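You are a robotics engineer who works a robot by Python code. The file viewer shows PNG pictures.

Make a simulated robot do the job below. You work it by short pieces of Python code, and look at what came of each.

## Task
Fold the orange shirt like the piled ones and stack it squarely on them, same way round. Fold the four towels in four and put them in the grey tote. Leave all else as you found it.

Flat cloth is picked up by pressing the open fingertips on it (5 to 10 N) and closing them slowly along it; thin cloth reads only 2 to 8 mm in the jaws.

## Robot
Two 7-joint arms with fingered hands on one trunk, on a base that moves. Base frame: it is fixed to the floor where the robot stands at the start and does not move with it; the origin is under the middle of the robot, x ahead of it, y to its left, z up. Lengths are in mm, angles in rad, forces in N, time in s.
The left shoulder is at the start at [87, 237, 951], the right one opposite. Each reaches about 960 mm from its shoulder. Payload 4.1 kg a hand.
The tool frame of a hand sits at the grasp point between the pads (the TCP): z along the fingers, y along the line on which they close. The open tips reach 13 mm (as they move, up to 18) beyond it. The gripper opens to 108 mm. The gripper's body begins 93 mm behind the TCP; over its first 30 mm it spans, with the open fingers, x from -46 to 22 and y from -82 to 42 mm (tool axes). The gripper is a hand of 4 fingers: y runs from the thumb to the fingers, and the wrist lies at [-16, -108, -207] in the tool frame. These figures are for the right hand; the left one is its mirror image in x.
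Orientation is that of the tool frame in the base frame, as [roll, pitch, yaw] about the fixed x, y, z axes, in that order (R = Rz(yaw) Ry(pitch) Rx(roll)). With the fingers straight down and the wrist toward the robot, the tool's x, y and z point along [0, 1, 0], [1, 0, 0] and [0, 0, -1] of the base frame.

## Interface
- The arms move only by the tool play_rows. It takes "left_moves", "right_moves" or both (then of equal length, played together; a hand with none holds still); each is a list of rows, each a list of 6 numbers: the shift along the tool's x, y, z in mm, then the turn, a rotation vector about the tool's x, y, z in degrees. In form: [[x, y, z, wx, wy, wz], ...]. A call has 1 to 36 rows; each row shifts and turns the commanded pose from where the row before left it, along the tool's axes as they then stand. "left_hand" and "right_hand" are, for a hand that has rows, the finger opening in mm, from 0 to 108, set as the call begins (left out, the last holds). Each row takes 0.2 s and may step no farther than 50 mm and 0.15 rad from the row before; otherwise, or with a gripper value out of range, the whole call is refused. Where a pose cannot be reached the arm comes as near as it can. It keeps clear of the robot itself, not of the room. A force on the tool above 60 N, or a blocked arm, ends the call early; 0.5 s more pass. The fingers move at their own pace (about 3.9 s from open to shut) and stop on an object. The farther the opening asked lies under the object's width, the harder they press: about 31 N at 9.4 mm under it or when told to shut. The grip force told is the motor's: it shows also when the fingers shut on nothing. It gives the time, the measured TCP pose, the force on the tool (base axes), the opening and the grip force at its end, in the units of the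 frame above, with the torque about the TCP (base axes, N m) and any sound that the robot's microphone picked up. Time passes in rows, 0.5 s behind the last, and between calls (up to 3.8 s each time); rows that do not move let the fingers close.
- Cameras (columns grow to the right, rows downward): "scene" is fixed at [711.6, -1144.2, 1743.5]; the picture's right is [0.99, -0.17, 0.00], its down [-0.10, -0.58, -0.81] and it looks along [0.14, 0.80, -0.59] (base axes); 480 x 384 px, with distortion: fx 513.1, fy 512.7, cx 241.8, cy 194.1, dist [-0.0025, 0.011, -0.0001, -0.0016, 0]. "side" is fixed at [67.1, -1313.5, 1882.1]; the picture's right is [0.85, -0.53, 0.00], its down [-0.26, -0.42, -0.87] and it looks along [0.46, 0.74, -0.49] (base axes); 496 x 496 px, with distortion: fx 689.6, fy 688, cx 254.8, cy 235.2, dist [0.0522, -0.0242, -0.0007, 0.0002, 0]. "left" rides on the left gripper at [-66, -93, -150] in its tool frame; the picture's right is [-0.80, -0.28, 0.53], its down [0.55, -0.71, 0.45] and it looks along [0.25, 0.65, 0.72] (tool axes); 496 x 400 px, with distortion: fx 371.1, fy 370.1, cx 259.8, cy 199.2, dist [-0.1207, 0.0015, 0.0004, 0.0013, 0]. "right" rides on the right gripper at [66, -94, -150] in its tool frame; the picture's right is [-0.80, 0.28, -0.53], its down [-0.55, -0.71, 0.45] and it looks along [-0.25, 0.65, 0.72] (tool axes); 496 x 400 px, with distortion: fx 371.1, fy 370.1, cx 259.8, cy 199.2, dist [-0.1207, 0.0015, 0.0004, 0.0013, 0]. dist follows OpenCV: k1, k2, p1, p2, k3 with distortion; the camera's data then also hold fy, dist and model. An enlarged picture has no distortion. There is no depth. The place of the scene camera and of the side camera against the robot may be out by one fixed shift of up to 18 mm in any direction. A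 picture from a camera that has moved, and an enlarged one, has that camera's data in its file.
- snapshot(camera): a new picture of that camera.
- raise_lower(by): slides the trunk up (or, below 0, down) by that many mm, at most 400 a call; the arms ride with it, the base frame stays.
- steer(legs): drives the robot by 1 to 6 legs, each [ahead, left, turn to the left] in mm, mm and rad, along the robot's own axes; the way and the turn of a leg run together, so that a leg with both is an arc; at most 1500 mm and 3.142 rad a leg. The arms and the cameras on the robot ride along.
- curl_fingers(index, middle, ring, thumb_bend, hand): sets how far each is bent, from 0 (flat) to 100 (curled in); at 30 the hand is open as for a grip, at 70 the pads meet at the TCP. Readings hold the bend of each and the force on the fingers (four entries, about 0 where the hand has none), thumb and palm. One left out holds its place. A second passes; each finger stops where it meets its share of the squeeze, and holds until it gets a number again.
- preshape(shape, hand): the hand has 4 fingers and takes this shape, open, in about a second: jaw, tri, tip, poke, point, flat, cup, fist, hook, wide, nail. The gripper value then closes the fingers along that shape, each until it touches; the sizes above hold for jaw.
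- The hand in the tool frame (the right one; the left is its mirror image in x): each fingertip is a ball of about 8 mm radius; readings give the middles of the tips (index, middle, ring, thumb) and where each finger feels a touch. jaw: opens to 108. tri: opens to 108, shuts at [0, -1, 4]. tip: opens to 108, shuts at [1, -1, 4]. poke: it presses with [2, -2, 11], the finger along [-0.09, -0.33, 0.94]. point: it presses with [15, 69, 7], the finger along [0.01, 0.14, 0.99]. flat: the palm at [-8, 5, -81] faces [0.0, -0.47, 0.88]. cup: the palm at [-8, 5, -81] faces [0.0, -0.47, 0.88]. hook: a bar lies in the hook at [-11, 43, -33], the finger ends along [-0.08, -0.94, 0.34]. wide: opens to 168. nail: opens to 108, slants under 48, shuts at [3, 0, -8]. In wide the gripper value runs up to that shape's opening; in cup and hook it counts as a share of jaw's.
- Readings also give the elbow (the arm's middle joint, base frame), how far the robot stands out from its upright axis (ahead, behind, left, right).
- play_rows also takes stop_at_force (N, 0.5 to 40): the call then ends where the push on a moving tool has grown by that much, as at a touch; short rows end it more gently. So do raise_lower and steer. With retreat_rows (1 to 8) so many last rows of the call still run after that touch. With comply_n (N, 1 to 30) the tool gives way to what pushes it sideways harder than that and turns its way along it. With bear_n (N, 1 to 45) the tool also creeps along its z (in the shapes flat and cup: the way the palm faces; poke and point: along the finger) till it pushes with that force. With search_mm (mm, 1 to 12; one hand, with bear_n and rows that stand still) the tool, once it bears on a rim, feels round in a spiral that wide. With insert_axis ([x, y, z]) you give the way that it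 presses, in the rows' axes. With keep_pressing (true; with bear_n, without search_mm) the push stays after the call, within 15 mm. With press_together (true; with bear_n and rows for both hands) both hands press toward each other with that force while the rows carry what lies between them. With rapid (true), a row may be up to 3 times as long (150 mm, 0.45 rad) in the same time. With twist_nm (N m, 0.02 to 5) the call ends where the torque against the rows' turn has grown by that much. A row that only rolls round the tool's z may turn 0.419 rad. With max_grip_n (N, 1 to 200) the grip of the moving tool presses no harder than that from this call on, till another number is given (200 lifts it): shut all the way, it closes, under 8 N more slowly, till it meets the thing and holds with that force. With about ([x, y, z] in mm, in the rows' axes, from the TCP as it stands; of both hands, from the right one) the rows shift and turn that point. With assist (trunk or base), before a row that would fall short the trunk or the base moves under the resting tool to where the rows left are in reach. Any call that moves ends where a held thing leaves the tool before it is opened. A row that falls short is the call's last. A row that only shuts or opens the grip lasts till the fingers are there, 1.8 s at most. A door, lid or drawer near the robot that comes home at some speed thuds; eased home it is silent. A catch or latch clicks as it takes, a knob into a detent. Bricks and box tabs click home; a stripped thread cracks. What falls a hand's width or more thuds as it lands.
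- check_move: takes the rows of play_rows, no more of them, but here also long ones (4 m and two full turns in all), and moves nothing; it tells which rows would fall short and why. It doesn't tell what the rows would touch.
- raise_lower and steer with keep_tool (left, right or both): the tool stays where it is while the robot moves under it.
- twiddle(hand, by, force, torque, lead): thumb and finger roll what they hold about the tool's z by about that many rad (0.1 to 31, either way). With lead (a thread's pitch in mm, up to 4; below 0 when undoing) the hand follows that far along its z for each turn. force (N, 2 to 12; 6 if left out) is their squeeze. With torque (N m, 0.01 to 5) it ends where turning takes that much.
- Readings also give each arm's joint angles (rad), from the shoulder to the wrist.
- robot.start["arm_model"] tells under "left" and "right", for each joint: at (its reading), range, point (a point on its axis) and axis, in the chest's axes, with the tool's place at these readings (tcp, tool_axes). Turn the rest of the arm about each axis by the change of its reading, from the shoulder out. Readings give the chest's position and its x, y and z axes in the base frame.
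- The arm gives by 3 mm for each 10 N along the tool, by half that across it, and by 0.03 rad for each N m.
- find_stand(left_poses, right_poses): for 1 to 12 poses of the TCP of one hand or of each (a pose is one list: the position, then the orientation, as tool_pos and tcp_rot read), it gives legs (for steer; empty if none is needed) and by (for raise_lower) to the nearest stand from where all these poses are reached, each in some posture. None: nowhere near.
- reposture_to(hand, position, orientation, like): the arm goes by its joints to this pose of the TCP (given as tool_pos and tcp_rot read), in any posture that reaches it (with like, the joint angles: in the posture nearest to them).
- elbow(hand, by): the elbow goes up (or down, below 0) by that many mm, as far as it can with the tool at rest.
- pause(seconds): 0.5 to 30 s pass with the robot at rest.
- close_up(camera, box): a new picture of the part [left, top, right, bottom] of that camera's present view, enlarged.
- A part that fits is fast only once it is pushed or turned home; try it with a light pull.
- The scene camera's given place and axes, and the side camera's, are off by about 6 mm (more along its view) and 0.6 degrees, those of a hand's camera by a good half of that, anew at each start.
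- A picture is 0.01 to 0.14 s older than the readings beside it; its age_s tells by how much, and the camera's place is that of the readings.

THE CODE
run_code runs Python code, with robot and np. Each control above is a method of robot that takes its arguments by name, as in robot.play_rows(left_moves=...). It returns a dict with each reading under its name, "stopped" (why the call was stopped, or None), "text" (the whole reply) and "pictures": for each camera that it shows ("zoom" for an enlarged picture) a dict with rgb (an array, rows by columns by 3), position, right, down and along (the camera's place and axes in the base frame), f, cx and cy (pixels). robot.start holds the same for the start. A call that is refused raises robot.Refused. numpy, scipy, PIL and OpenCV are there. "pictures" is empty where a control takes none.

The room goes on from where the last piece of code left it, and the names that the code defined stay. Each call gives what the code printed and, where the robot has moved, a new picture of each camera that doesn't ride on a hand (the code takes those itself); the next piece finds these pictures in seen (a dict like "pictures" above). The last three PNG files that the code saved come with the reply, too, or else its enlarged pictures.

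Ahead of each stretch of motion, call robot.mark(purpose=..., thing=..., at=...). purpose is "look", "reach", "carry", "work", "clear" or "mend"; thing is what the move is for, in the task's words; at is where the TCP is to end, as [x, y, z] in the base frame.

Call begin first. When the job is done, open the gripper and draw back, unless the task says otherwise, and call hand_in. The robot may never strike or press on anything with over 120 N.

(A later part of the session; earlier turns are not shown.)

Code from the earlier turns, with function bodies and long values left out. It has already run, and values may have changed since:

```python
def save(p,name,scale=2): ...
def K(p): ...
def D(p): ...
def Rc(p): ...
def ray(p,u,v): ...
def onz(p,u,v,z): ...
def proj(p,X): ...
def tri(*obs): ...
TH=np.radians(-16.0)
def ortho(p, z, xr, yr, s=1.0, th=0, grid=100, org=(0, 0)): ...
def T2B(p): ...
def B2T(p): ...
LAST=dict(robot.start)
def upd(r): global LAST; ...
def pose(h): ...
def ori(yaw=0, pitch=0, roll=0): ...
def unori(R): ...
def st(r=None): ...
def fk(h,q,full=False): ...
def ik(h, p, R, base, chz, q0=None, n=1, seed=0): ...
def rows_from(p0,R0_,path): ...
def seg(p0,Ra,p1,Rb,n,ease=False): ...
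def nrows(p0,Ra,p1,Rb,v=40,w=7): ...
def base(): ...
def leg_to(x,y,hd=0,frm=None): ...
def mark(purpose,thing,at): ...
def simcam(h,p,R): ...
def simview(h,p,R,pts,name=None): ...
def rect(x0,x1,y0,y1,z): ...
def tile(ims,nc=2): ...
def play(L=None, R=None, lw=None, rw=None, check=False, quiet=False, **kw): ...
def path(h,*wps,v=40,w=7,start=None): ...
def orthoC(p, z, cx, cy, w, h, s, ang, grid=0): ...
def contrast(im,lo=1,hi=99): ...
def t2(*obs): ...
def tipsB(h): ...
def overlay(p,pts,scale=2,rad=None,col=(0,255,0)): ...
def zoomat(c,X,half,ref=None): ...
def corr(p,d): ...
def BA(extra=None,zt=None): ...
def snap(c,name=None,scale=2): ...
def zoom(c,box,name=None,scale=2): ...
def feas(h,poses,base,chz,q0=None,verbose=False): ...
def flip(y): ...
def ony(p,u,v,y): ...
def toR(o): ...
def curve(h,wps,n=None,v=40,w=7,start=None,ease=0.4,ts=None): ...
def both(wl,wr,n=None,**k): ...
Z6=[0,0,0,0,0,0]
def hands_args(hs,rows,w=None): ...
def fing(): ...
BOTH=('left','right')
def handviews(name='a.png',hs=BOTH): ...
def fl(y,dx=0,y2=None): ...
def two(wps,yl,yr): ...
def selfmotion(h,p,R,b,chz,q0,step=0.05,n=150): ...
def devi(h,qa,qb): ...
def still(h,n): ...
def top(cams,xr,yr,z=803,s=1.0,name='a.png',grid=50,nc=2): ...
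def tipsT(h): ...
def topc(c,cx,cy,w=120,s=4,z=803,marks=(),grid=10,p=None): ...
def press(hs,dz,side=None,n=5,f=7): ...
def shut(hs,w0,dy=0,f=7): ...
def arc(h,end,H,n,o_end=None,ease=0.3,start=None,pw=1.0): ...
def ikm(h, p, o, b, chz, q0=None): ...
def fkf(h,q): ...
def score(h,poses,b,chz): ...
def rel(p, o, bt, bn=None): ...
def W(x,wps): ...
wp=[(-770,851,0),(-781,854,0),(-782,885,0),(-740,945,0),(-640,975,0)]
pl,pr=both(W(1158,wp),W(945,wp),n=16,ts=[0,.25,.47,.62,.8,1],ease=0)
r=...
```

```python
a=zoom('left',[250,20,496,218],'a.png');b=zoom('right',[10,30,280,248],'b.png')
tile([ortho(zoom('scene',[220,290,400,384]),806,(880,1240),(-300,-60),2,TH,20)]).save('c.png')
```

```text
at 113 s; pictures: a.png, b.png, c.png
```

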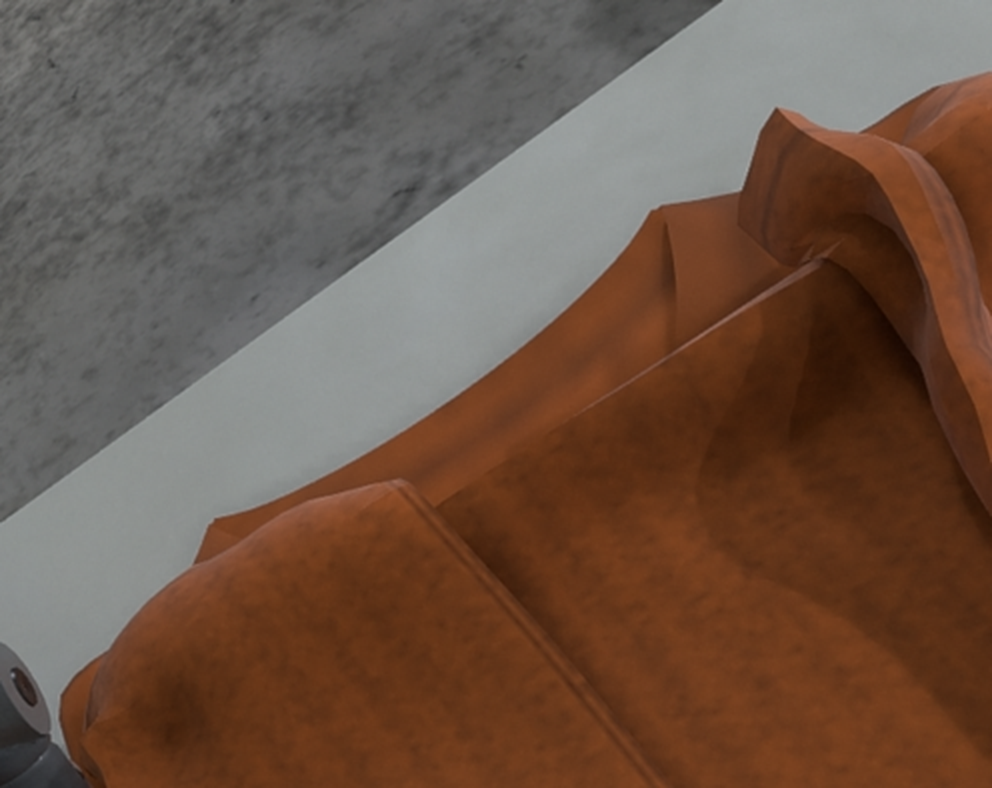

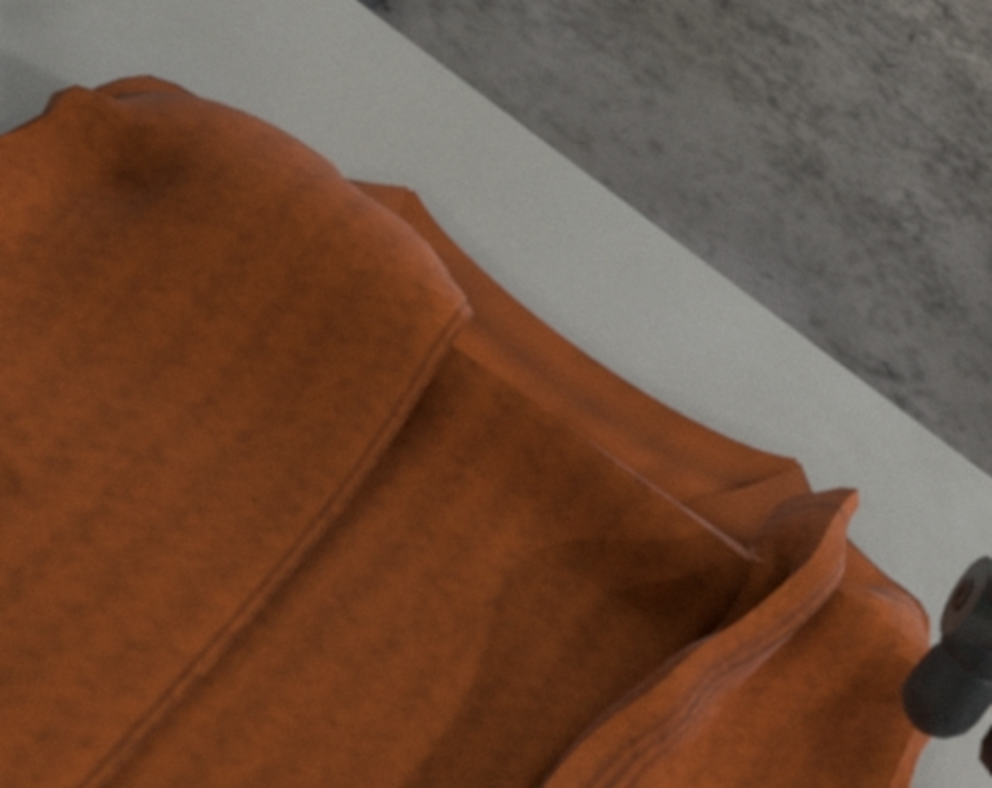

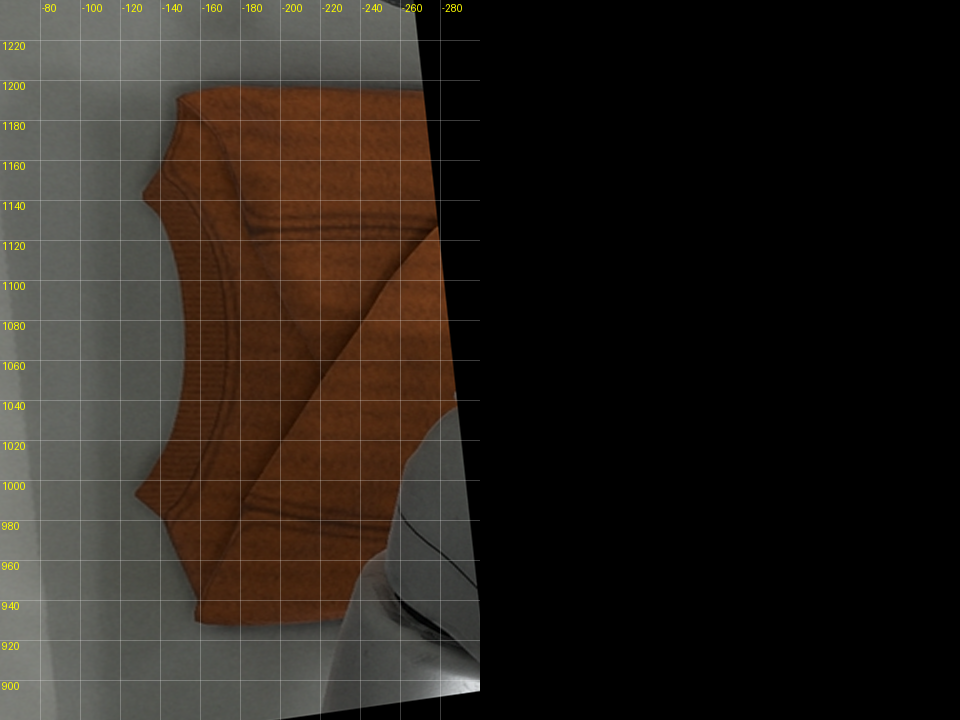

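```python
for nm,u,v in [('far seam apex',(402,481),(470,308)),('near flap corner',(778,108),(857,490)),('ridge near end',(825,258),(757,558)),('ridge far end',(440,505),(452,345)),('collarF',(215,519),(412,191)),('collarN',(657,208),(797,459)),('far corner',(85,735),(75,88))]:
    print(nm,t2((a,*u),(b,*v)))
```

```text
far seam apex (array([1074.2, -769. ,  865.8]), [0.5, 0.5])
near flap corner (array([ 964.4, -786.2,  877.1]), [0.2, 0.2])
ridge near end (array([ 978.6, -752.4,  866.9]), [0.5, 0.5])
ridge far end (array([1070.9, -754.4,  867.3]), [0.1, 0.1])
collarF (array([1121.1, -840.2,  818.7]), [0.5, 0.5])
collarN (array([ 976.7, -830.2,  829.4]), [0.1, 0.1])
far corner (array([1174.9, -765.3,  856.3]), [0.6, 0.6])
at 113 s; pictures: none, as the robot has not moved
```

```python
mark('mend','orange shirt: smooth the hem',[1135,-800,915])
pl,pr=both([((1150,-800,920),(-90,8))],[((960,-815,920),(-90,0))],v=35)
r=play(pl,pr,check=True)
if 'every row' in r['text']:
    r=play(pl,pr); a=snap('left','a.png');b=snap('right','b.png')
    tile([ortho(a,850,(880,1240),(-880,-680),2,TH,20),ortho(b,850,(880,1240),(-880,-680),2,TH,20)]).save('c.png')
```

```text
every row is in reach
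left fingertips at the last pose, as now bent (base frame): [[866.0, -1115.0, 920.0], [884.0, -1120.0, 920.0], [901.0, -1124.0, 924.0], [895.0, -1059.0, 912.0]]
right fingertips at the last pose, as now bent (base frame): [[697.0, -1081.0, 915.0], [681.0, -1077.0, 915.0], [663.0, -1072.0, 919.0], [703.0, -1019.0, 917.0]]
t 115.1 stopped None []
  left [1149.1 -802.1  919.4] [-90.1   7.7  -0.1] F [-0.7  0.7 -1.4] w 46.2 gf 0.1 elb [1271. -353. 1057.]
  right [ 960.5 -816.6  918.9] [-90.   0.   0.] F [-1.4 -0.8 -0.3] w 46.6 gf 0.0 elb [ 698. -844. 1307.]
  base [ 693.5 -289.9] -50.5 chest [ 697.9 -290.8 1150.8]
at 115 s; pictures: scene, side, a.png, b.png, c.png
```

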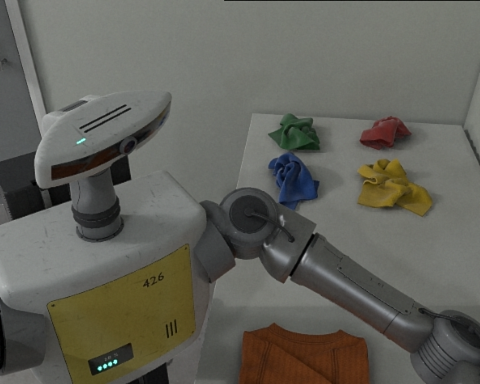

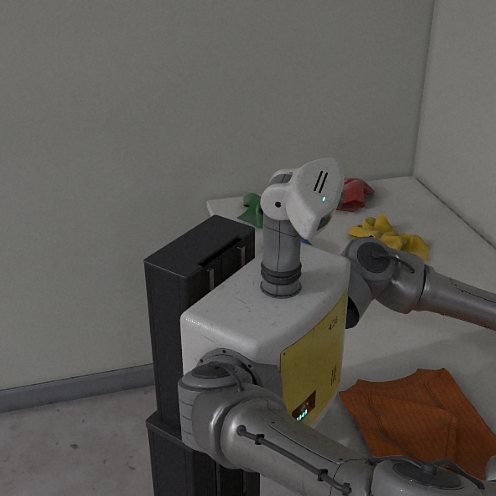

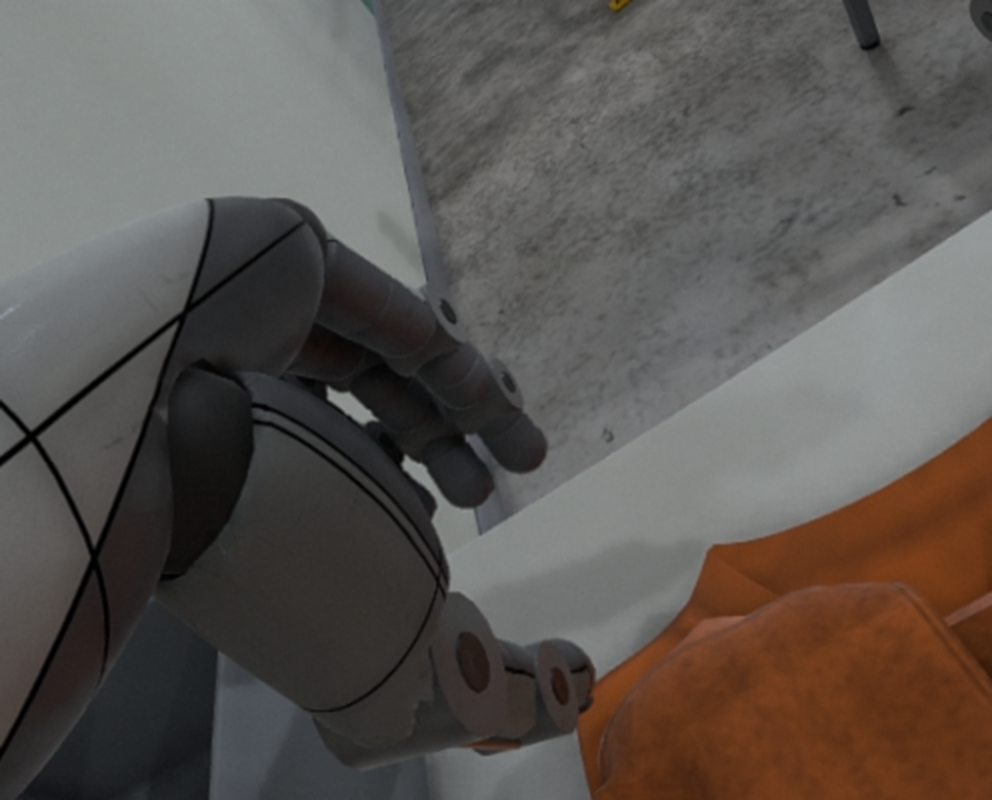

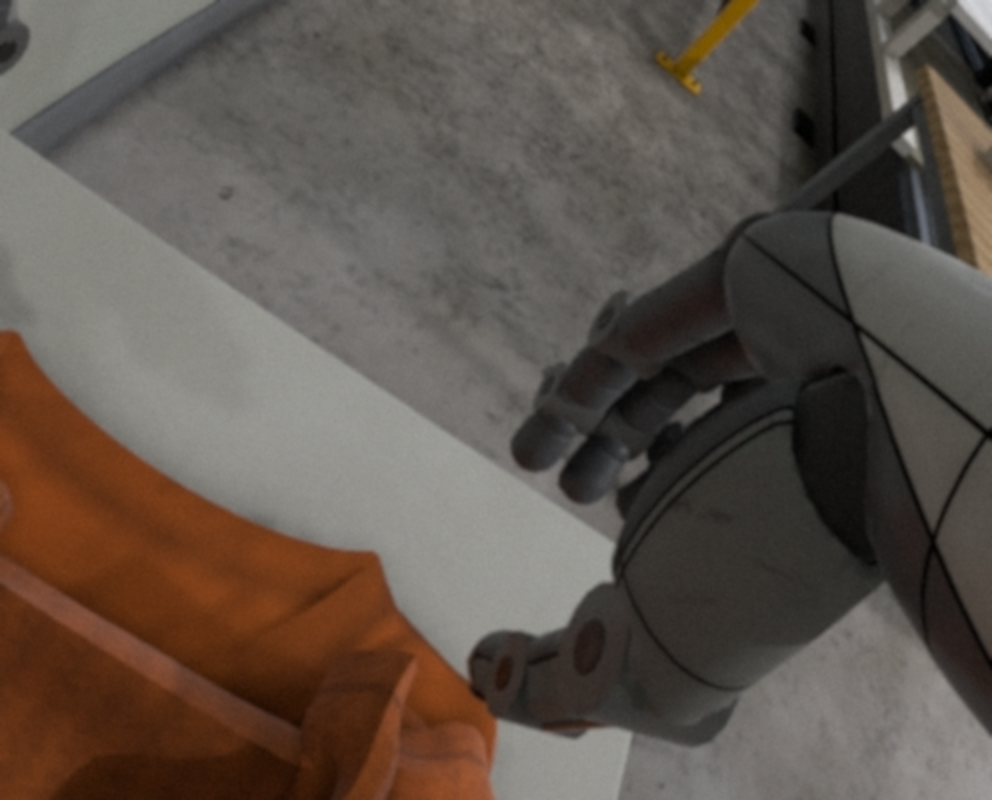

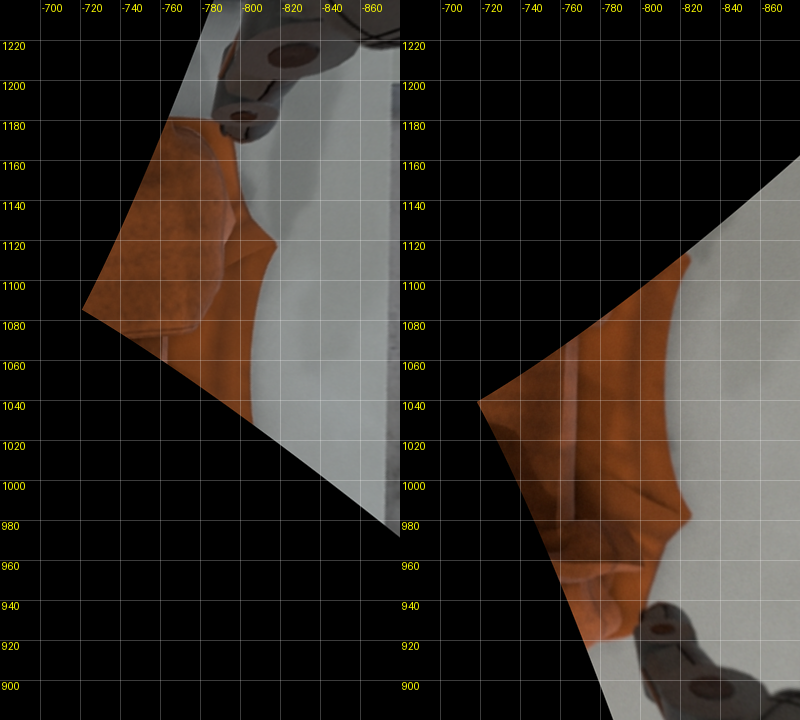

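```python
pl,pr=both([((1156,-762,885),(-90,2)),((1156,-760,864),(-90,0))],[((944,-762,890),(-90,0)),((944,-760,864),(-90,0))],v=22,ease=0.7)
fw=[(-775,874,3),(-835,874,10)]
r=play(pl+curve('left',W(1159,fw),start=pl[-1],n=5),pr+curve('right',W(947,fw),start=pr[-1],n=5),check=True)
if 'every row' in r['text']:
    r=play(pl,pr,lw=52,rw=52)
    press(BOTH,5,n=4,f=5)
    shut(BOTH,52,-12,f=5); fing(); handviews()
```

```text
every row is in reach
left fingertips at the last pose, as now bent (base frame): [[867.0, -1149.0, 876.0], [885.0, -1154.0, 876.0], [901.0, -1158.0, 880.0], [895.0, -1094.0, 866.0]]
right fingertips at the last pose, as now bent (base frame): [[679.0, -1095.0, 876.0], [663.0, -1091.0, 876.0], [646.0, -1085.0, 880.0], [685.0, -1034.0, 866.0]]
t 117.0 stopped None []
  left [1156.1 -760.1  863.5] [-90.2   0.3  -0.1] F [-0.7  1.8 -1.8] w 51.1 gf 0.3 elb [1274. -334. 1044.]
  right [ 944.4 -759.9  864.3] [-90.   0.   0.] F [-0.1 -0.3  1.7] w 51.4 gf 0.0 elb [ 740. -837. 1275.]
  base [ 693.5 -289.9] -50.5 chest [ 698.1 -290.5 1149.7]
t 118.6 stopped None []
  left [1155.5 -760.7  853.7] [-90.2   0.1   0. ] F [0.5 0.4 6. ] w 52.2 gf 0.0 elb [1272. -334. 1039.]
  right [ 943.9 -759.7  858.5] [-90.   0.   0.] F [-0.7 -0.3  1.7] w 51.4 gf 0.1 elb [ 741. -837. 1271.]
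  base [ 693.5 -289.9] -50.5 chest [ 697.5 -289.9 1149.7]
t 121.3 stopped None []
  left [1155.9 -748.7  854.2] [-90.2   0.4   0. ] F [0.  1.4 4.6] w 0.0 gf 30.8 elb [1276. -323. 1039.]
  right [ 943.9 -746.5  855.8] [-89.9  -0.2   0. ] F [-0.3  1.1  4.8] w 0.0 gf 31.0 elb [ 750. -835. 1267.]
  base [ 693.4 -289.8] -50.5 chest [ 697.3 -289.2 1149.7]
  left ff [0.0, 0.0, 0.0, 0.0, 0.0, 0.0] tips [[-8.0, 0.0, 4.2], [8.5, 3.0, 3.9], [27.7, 1.3, 0.6], [0.4, -17.4, 3.2]]
  right ff [0.1, 0.0, 0.1, 0.0, 0.1, 0.1] tips [[8.9, 4.5, 4.3], [-11.7, 5.2, 5.0], [-27.9, 2.6, 1.3], [0.1, -15.6, 3.9]]
at 122 s; pictures: scene, side, a.png
```

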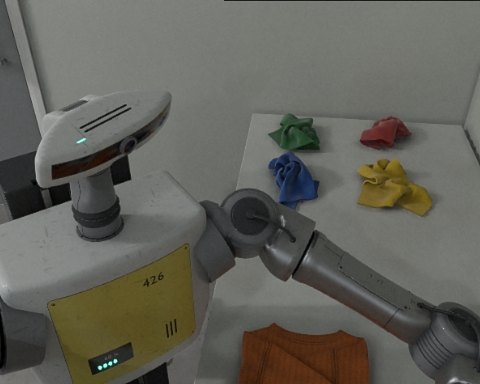

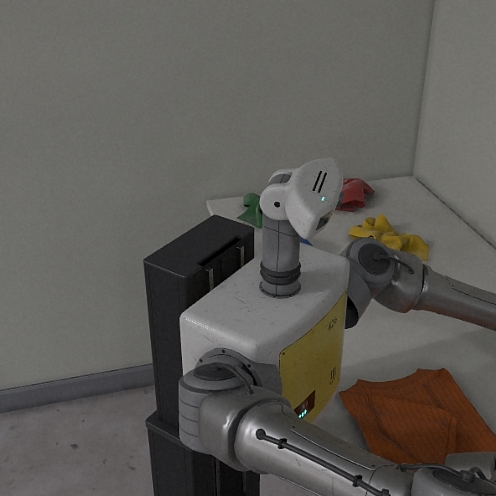

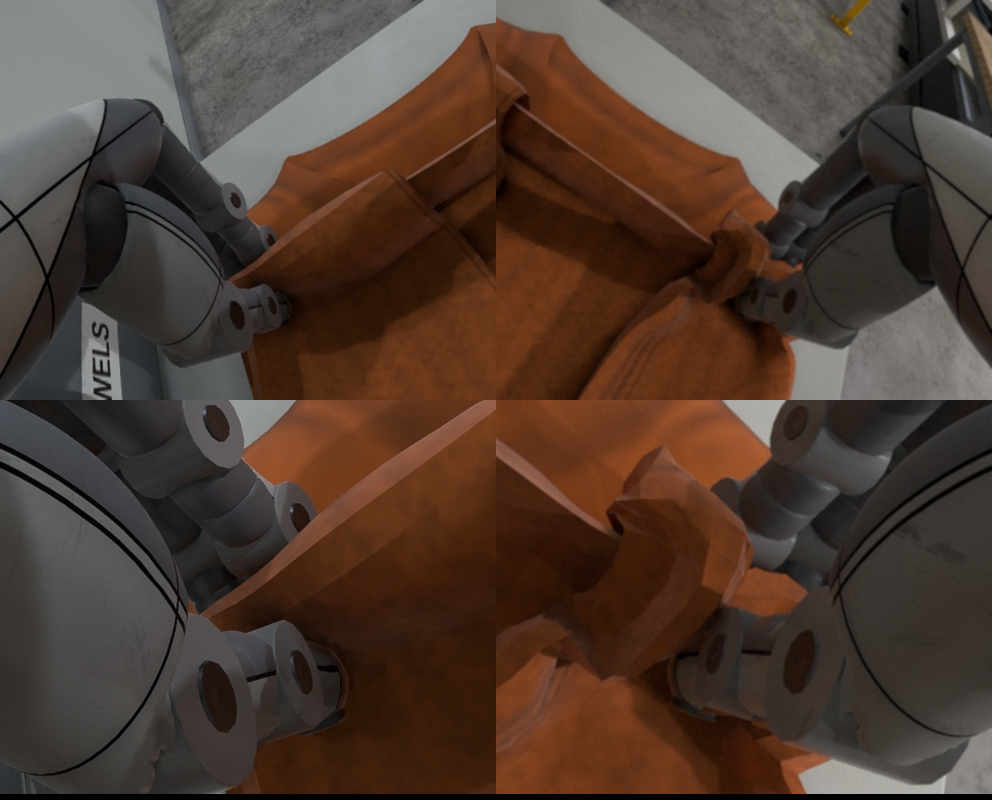

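```python
fw=[(-765,870,2),(-838,872,8)]
pl,pr=both(W(1160,fw),W(948,fw),n=7)
r=play(pl,pr,check=True)
if 'every row' in r['text']:
    r=play(pl,pr)
    wp=[(-846,873,10),(-850,876,12),(-845,915,10),(-790,955,3),(-720,970,0)]
    pl,pr=both(W(1160,wp),W(948,wp),n=15,ts=[0,.25,.47,.62,.8,1],ease=0)
    r=play(pl,pr,check=True)
    if 'every row' in r['text']:
        mark('clear','orange shirt',[1160,-720,970])
        r=play(pl,pr,lw=44,rw=44); a=snap('left','a.png');b=snap('right','b.png')
```

```text
every row is in reach
left fingertips at the last pose, as now bent (base frame): [[875.0, -1124.0, 866.0], [893.0, -1131.0, 865.0], [910.0, -1133.0, 869.0], [889.0, -1109.0, 865.0]]
right fingertips at the last pose, as now bent (base frame): [[687.0, -1074.0, 866.0], [669.0, -1069.0, 866.0], [653.0, -1060.0, 869.0], [684.0, -1053.0, 864.0]]
t 125.1 stopped None []
  left [1160.2 -837.5  869.9] [-89.7   7.8  -0.1] F [-1.2  2.3 -1.4] w 0.0 gf 31.1 elb [1253. -376. 1039.]
  right [ 948.1 -838.9  870.4] [-90.1   8.    0.1] F [-0.6  1.2  0.3] w 0.0 gf 30.4 elb [ 723. -843. 1281.]
  base [ 693.5 -289.9] -50.5 chest [ 697.9 -290.7 1149.7]
every row is in reach
left fingertips at the last pose, as now bent (base frame): [[907.0, -1011.0, 966.0], [925.0, -1018.0, 964.0], [942.0, -1020.0, 969.0], [921.0, -996.0, 967.0]]
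right fingertips at the last pose, as now bent (base frame): [[720.0, -957.0, 966.0], [703.0, -955.0, 964.0], [685.0, -946.0, 969.0], [716.0, -938.0, 966.0]]
t 129.3 stopped None []
  left [1160.4 -718.8  969.8] [-89.9   0.1   0. ] F [-1.1  2.6 -1.4] w 45.1 gf 0.1 elb [1301. -306. 1119.]
  right [ 946.9 -719.8  969.7] [-90.    0.1  -0.2] F [-1.3 -1.   1.3] w 44.0 gf 0.1 elb [ 729. -812. 1349.]
  base [ 693.5 -289.9] -50.5 chest [ 698.1 -290.1 1149.1]
at 129 s; pictures: scene, side, a.png, b.png
```

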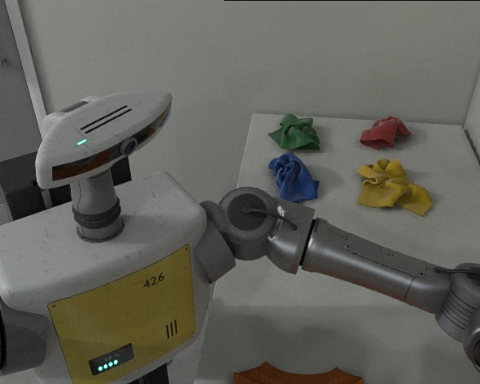

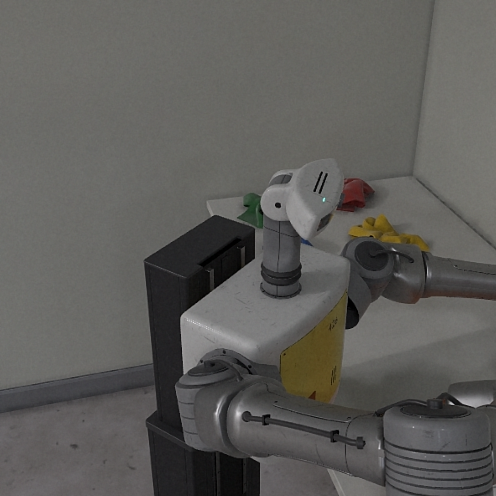

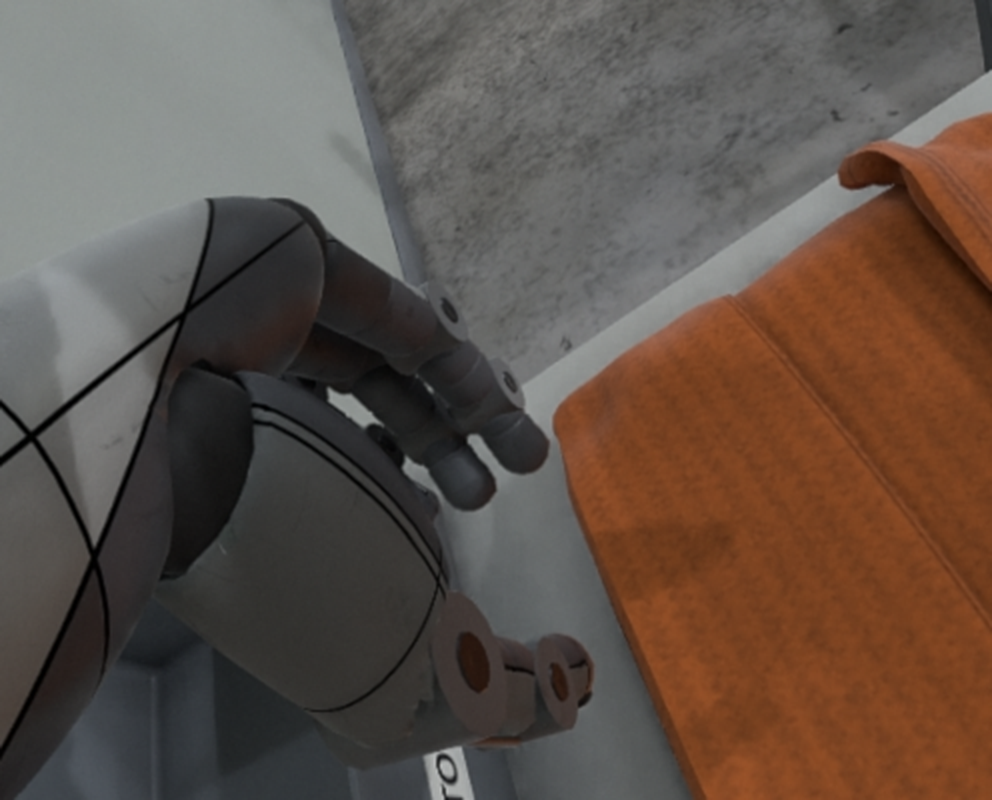

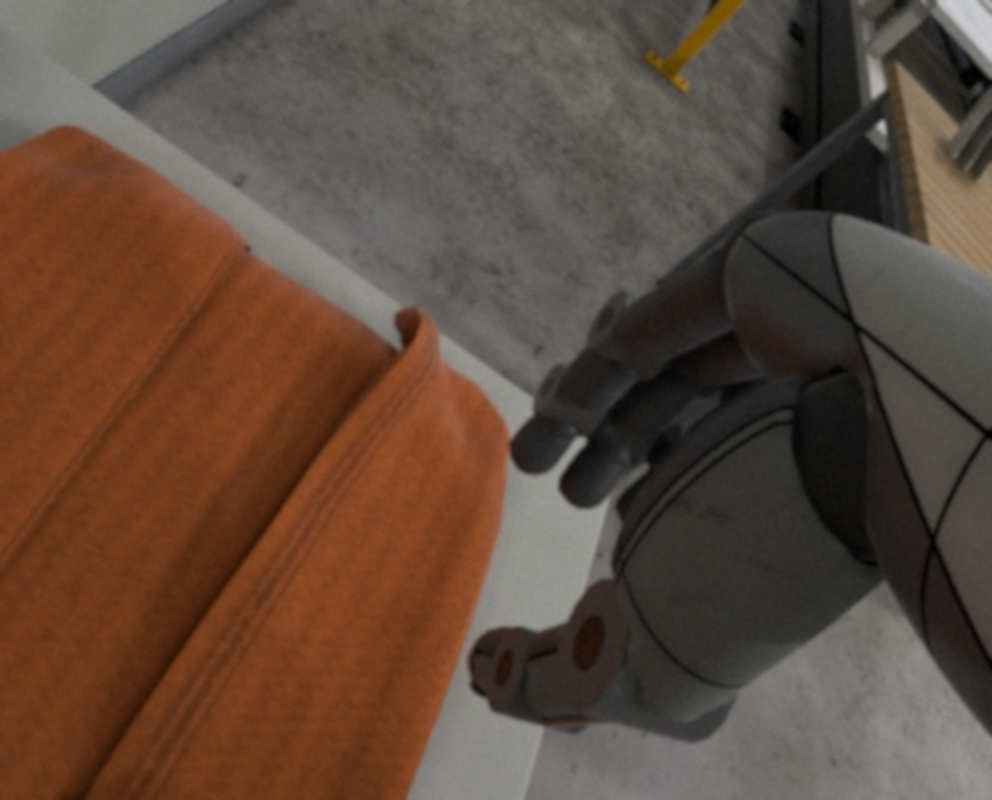

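```python
tile([ortho(zoom('scene',[220,300,400,384]),806,(880,1240),(-340,-180),2,TH,20),ortho(zoom('side',[330,380,496,496]),806,(880,1240),(-480,-180),2,TH,20)]).save('a.png')
for pt in (-20,-35,-50):
    ps=[(dy,875,pt) for dy in (-150,-200,-250,-300,-350,-400)]
    print(pt,[score('left',[((1165,dy,z_),(-90,pt))],(700,0,-50),1150)[0] for dy,z_,pt in ps],[score('right',[((940,dy,z_),(-90,pt))],(700,0,-50),1150)[0] for dy,z_,pt in ps])
```

```text
-20 [0.21, 0.26, 0.26, 0.23, 0.19, 0.13] [0.43, 0.42, 0.41, 0.42, 0.42, 0.43]
-35 [0.2, 0.2, 0.18, 0.14, 0.09, 0.02] [0.41, 0.41, 0.43, 0.44, 0.45, 0.45]
-50 [0.19, 0.17, 0.13, 0.07, 0.0, -0.17] [0.42, 0.44, 0.49, 0.47, 0.47, 0.49]
at 129 s; pictures: a.png
```

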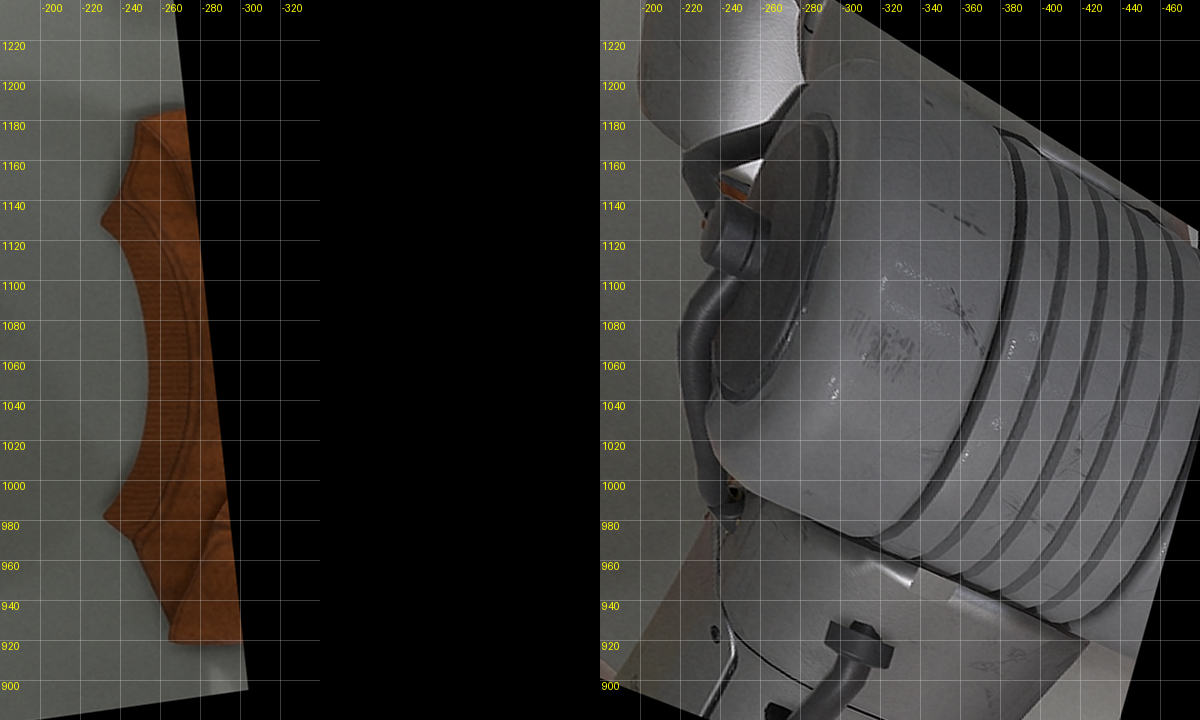

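```python
mark('reach','orange shirt: shoulders',[1160,-272,818])
r=robot.steer(legs=[leg_to(698,35,-50)]); st(r)
HM=(snap('left'),snap('right'))
tile([ortho(HM[0],850,(860,1240),(-900,-400),1.4,TH,50),ortho(HM[1],850,(860,1240),(-900,-400),1.4,TH,50)]).save('c.png')
pl,pr=both([((1160,-290,900),(-90,0)),((1160,-268,850),(-90,0))],[((943,-300,900),(-90,0)),((943,-280,850),(-90,0))],v=30)
r=play(pl,pr,check=True)
if 'every row' in r['text']:
    r=play(pl,pr,lw=36,rw=36); handviews()
    tile([topc('left',1150,-275,w=140,marks=tipsT('left'),z=808,grid=20),topc('right',955,-285,w=140,marks=tipsT('right'),z=808,grid=20)]).save('b.png')
```

```text
t 131.9 stopped None []
  left [1165.4 -386.6  970.9] [-89.1   0.2   0.1] F [-1.1  0.5 -1.3] w 45.1 gf 0.0 elb [1301.   27. 1119.]
  right [ 952.7 -390.   970.5] [-89.3   0.2  -0.2] F [-0.9 -0.2  0.8] w 44.0 gf 0.1 elb [ 735. -485. 1349.]
  base [693.6  40.2] -49.3 chest [ 697.9   36.2 1149.1]
every row is in reach
left fingertips at the last pose, as now bent (base frame): [[1024.0, -605.0, 845.0], [1042.0, -610.0, 845.0], [1058.0, -615.0, 849.0], [1051.0, -550.0, 846.0]]
right fingertips at the last pose, as now bent (base frame): [[828.0, -562.0, 845.0], [811.0, -557.0, 845.0], [794.0, -552.0, 849.0], [834.0, -501.0, 846.0]]
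t 134.2 stopped None []
  left [1160.1 -269.4  849.2] [-90.   -0.1  -0.3] F [-1.1  1.6 -1.7] w 35.1 gf 0.0 elb [1304.  146. 1072.]
  right [ 943.3 -280.9  850.1] [-89.8   0.1  -0.2] F [0.4 0.7 1.3] w 38.1 gf 0.0 elb [ 858. -431. 1253.]
  base [693.6  40.1] -49.3 chest [ 698.3   36.2 1149.1]
at 134 s; pictures: scene, side, c.png, a.png, b.png
```

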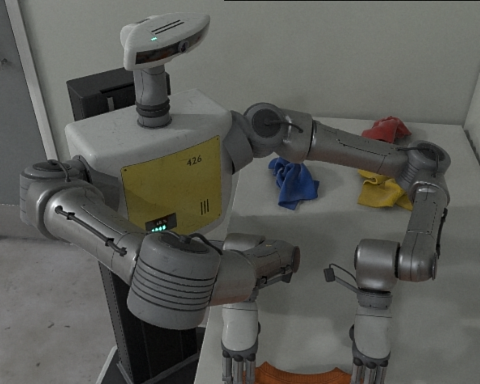

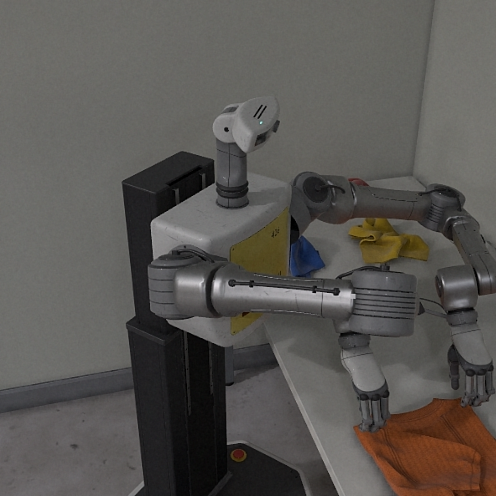

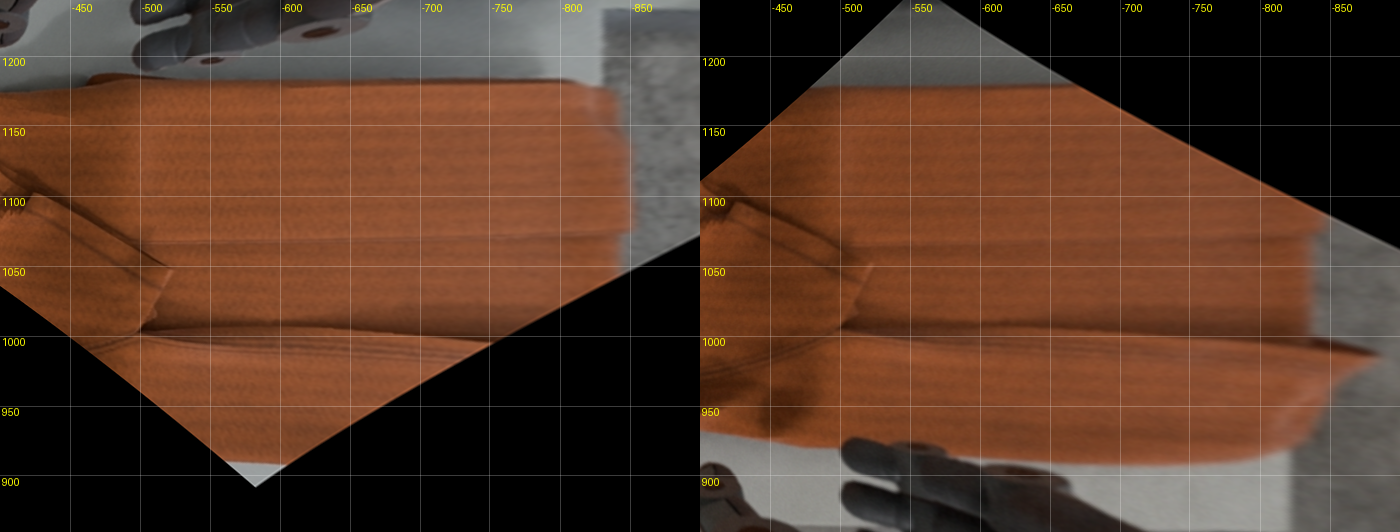

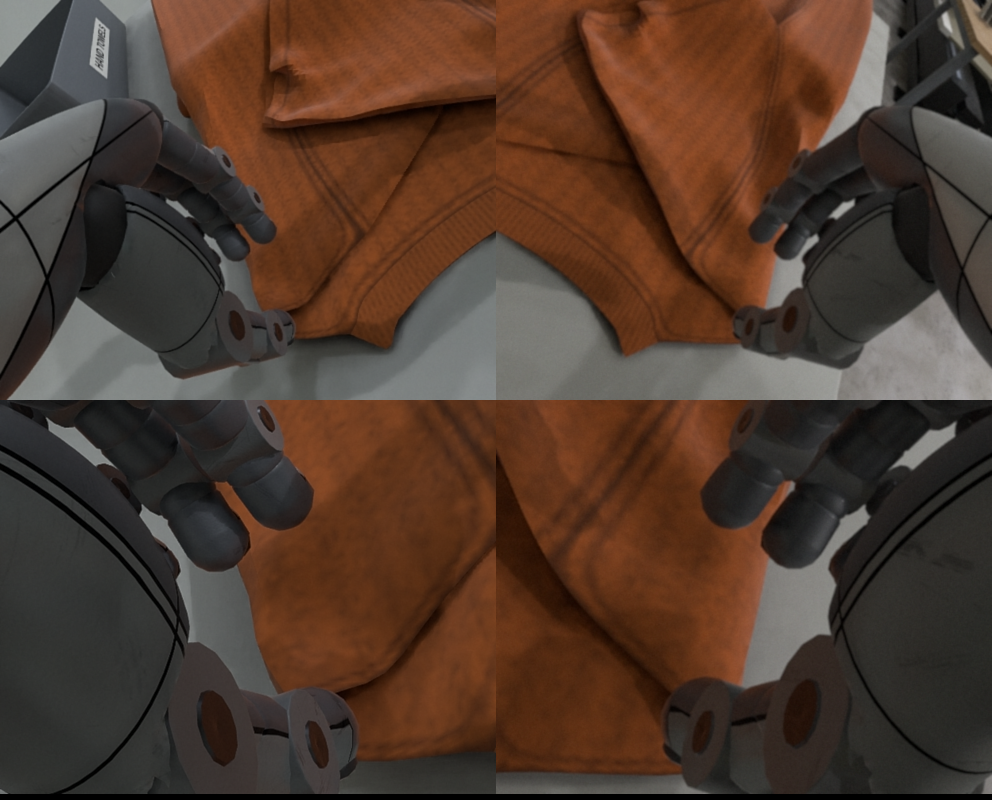

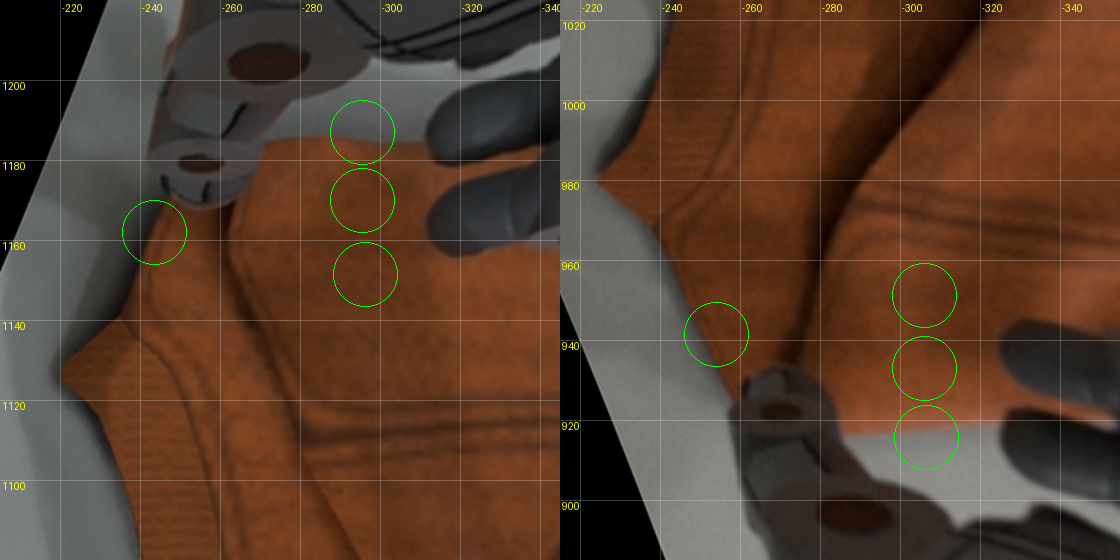

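```python
pl,pr=both([((1159,-273,822),(-90,0))],[((944,-281,822),(-90,0))],n=3)
r=play(pl,pr,quiet=True)
press(BOTH,6,n=3)
if min(LAST['left_contact_force'][2],LAST['right_contact_force'][2])<4: 
    r=robot.play_rows(**hands_args(BOTH,[Z6]*3),bear_n=7); st(r)
shut(BOTH,38,10); fing(); handviews()
```

```text
t 137.0 stopped None []
  left [1159.2 -274.7  815.3] [-90.    0.5   0.2] F [0.2 3.  8.5] w 35.5 gf 0.0 elb [1299.  143. 1052.]
  right [ 944.  -281.   815.1] [-90.3   0.2   0.2] F [-0.5 -0.2  3.7] w 32.9 gf 3.9 elb [ 868. -428. 1224.]
  base [693.6  40.1] -49.3 chest [ 697.6   36.9 1149.2]
t 138.3 stopped None []
  left [1158.9 -274.3  815.5] [-90.1   0.5   0.1] F [0.2 3.2 7.5] w 35.9 gf 0.0 elb [1299.  143. 1052.]
  right [ 944.1 -280.8  815.5] [-90.3   0.4   0.2] F [-1.1 -0.6  6.5] w 27.4 gf 1.4 elb [ 868. -428. 1224.]
  base [693.6  40.1] -49.3 chest [ 697.3   37.1 1149.2]
t 140.7 stopped None []
  left [1159.  -283.9  815.1] [-90.1  -0.    0.1] F [-0.4  0.7  3.8] w 0.0 gf 31.6 elb [1299.  132. 1050.]
  right [ 944.  -290.2  814.8] [-90.3   0.2   0.4] F [0.1 1.3 9.7] w 3.3 gf 31.6 elb [ 861. -434. 1226.]
  base [693.6  40.2] -49.3 chest [ 697.4   37.1 1149.1]
  left ff [0.1, 0.0, 0.0, 0.1, 0.0, 0.1] tips [[-8.8, 4.9, 3.4], [9.6, 3.1, 2.9], [27.1, 0.7, 1.3], [-0.8, -7.7, 2.8]]
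  right ff [0.0, 0.0, 0.1, 0.0, 0.1, 0.1] tips [[11.8, 8.5, 4.1], [-9.7, 6.7, 2.8], [-28.2, 4.1, -0.5], [2.9, 0.7, -1.6]]
at 141 s; pictures: scene, side, a.png
```

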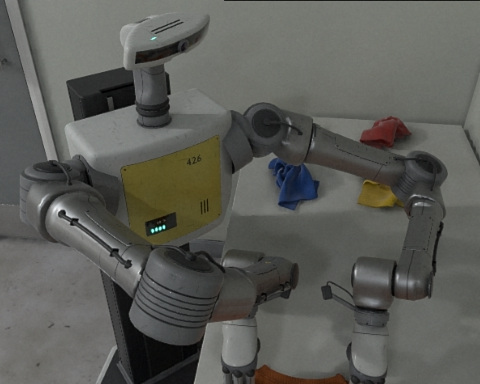

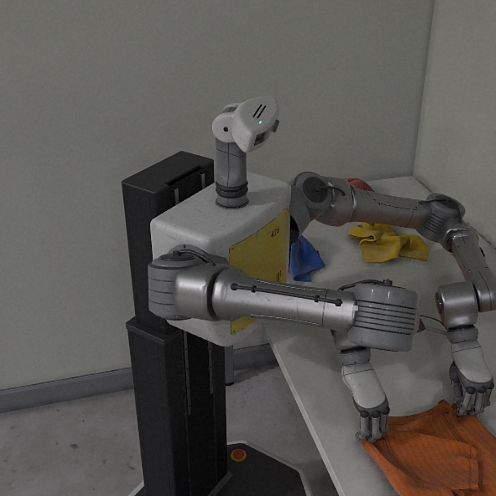

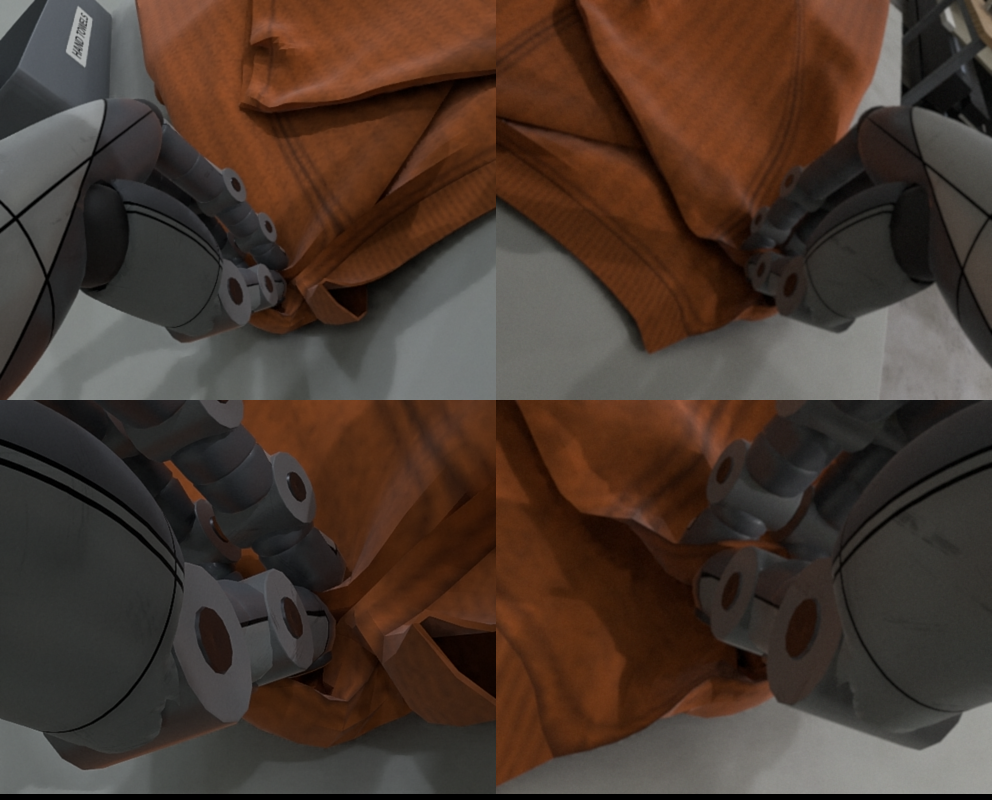

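```python
mark('work','orange shirt: fold collar half onto the pile',[1160,-770,880])
pl,pr=both([((1160,-270,826),(-90,0)),((1160,-197,830),(-90,0))],[((943,-276,826),(-90,0)),((943,-204,830),(-90,0))],n=7)
r=play(pl,pr,check=True)
if 'every row' in r['text']:
    r=play(pl,pr); handviews()
    a=zoom('left',[130,0,496,150],'b.png');b=zoom('right',[0,0,420,150],'c.png')
```

```text
every row is in reach
left fingertips at the last pose, as now bent (base frame): [[1051.0, -510.0, 823.0], [1071.0, -514.0, 824.0], [1087.0, -516.0, 826.0], [1060.0, -503.0, 825.0]]
right fingertips at the last pose, as now bent (base frame): [[855.0, -469.0, 823.0], [838.0, -461.0, 824.0], [822.0, -452.0, 828.0], [852.0, -459.0, 828.0]]
t 144.1 stopped None []
  left [1159.8 -196.1  826.9] [-90.    0.1   0.1] F [-1.2  0.1 -0.9] w 0.0 gf 31.5 elb [1297.  217. 1088.]
  right [ 942.7 -204.7  827.7] [-89.8  -0.2  -0.3] F [ 0.6 -1.3  0.2] w 2.6 gf 31.4 elb [ 907. -376. 1214.]
  base [693.6  40.1] -49.3 chest [ 698.4   36.8 1149.1]
at 144 s; pictures: scene, side, a.png, b.png, c.png
```

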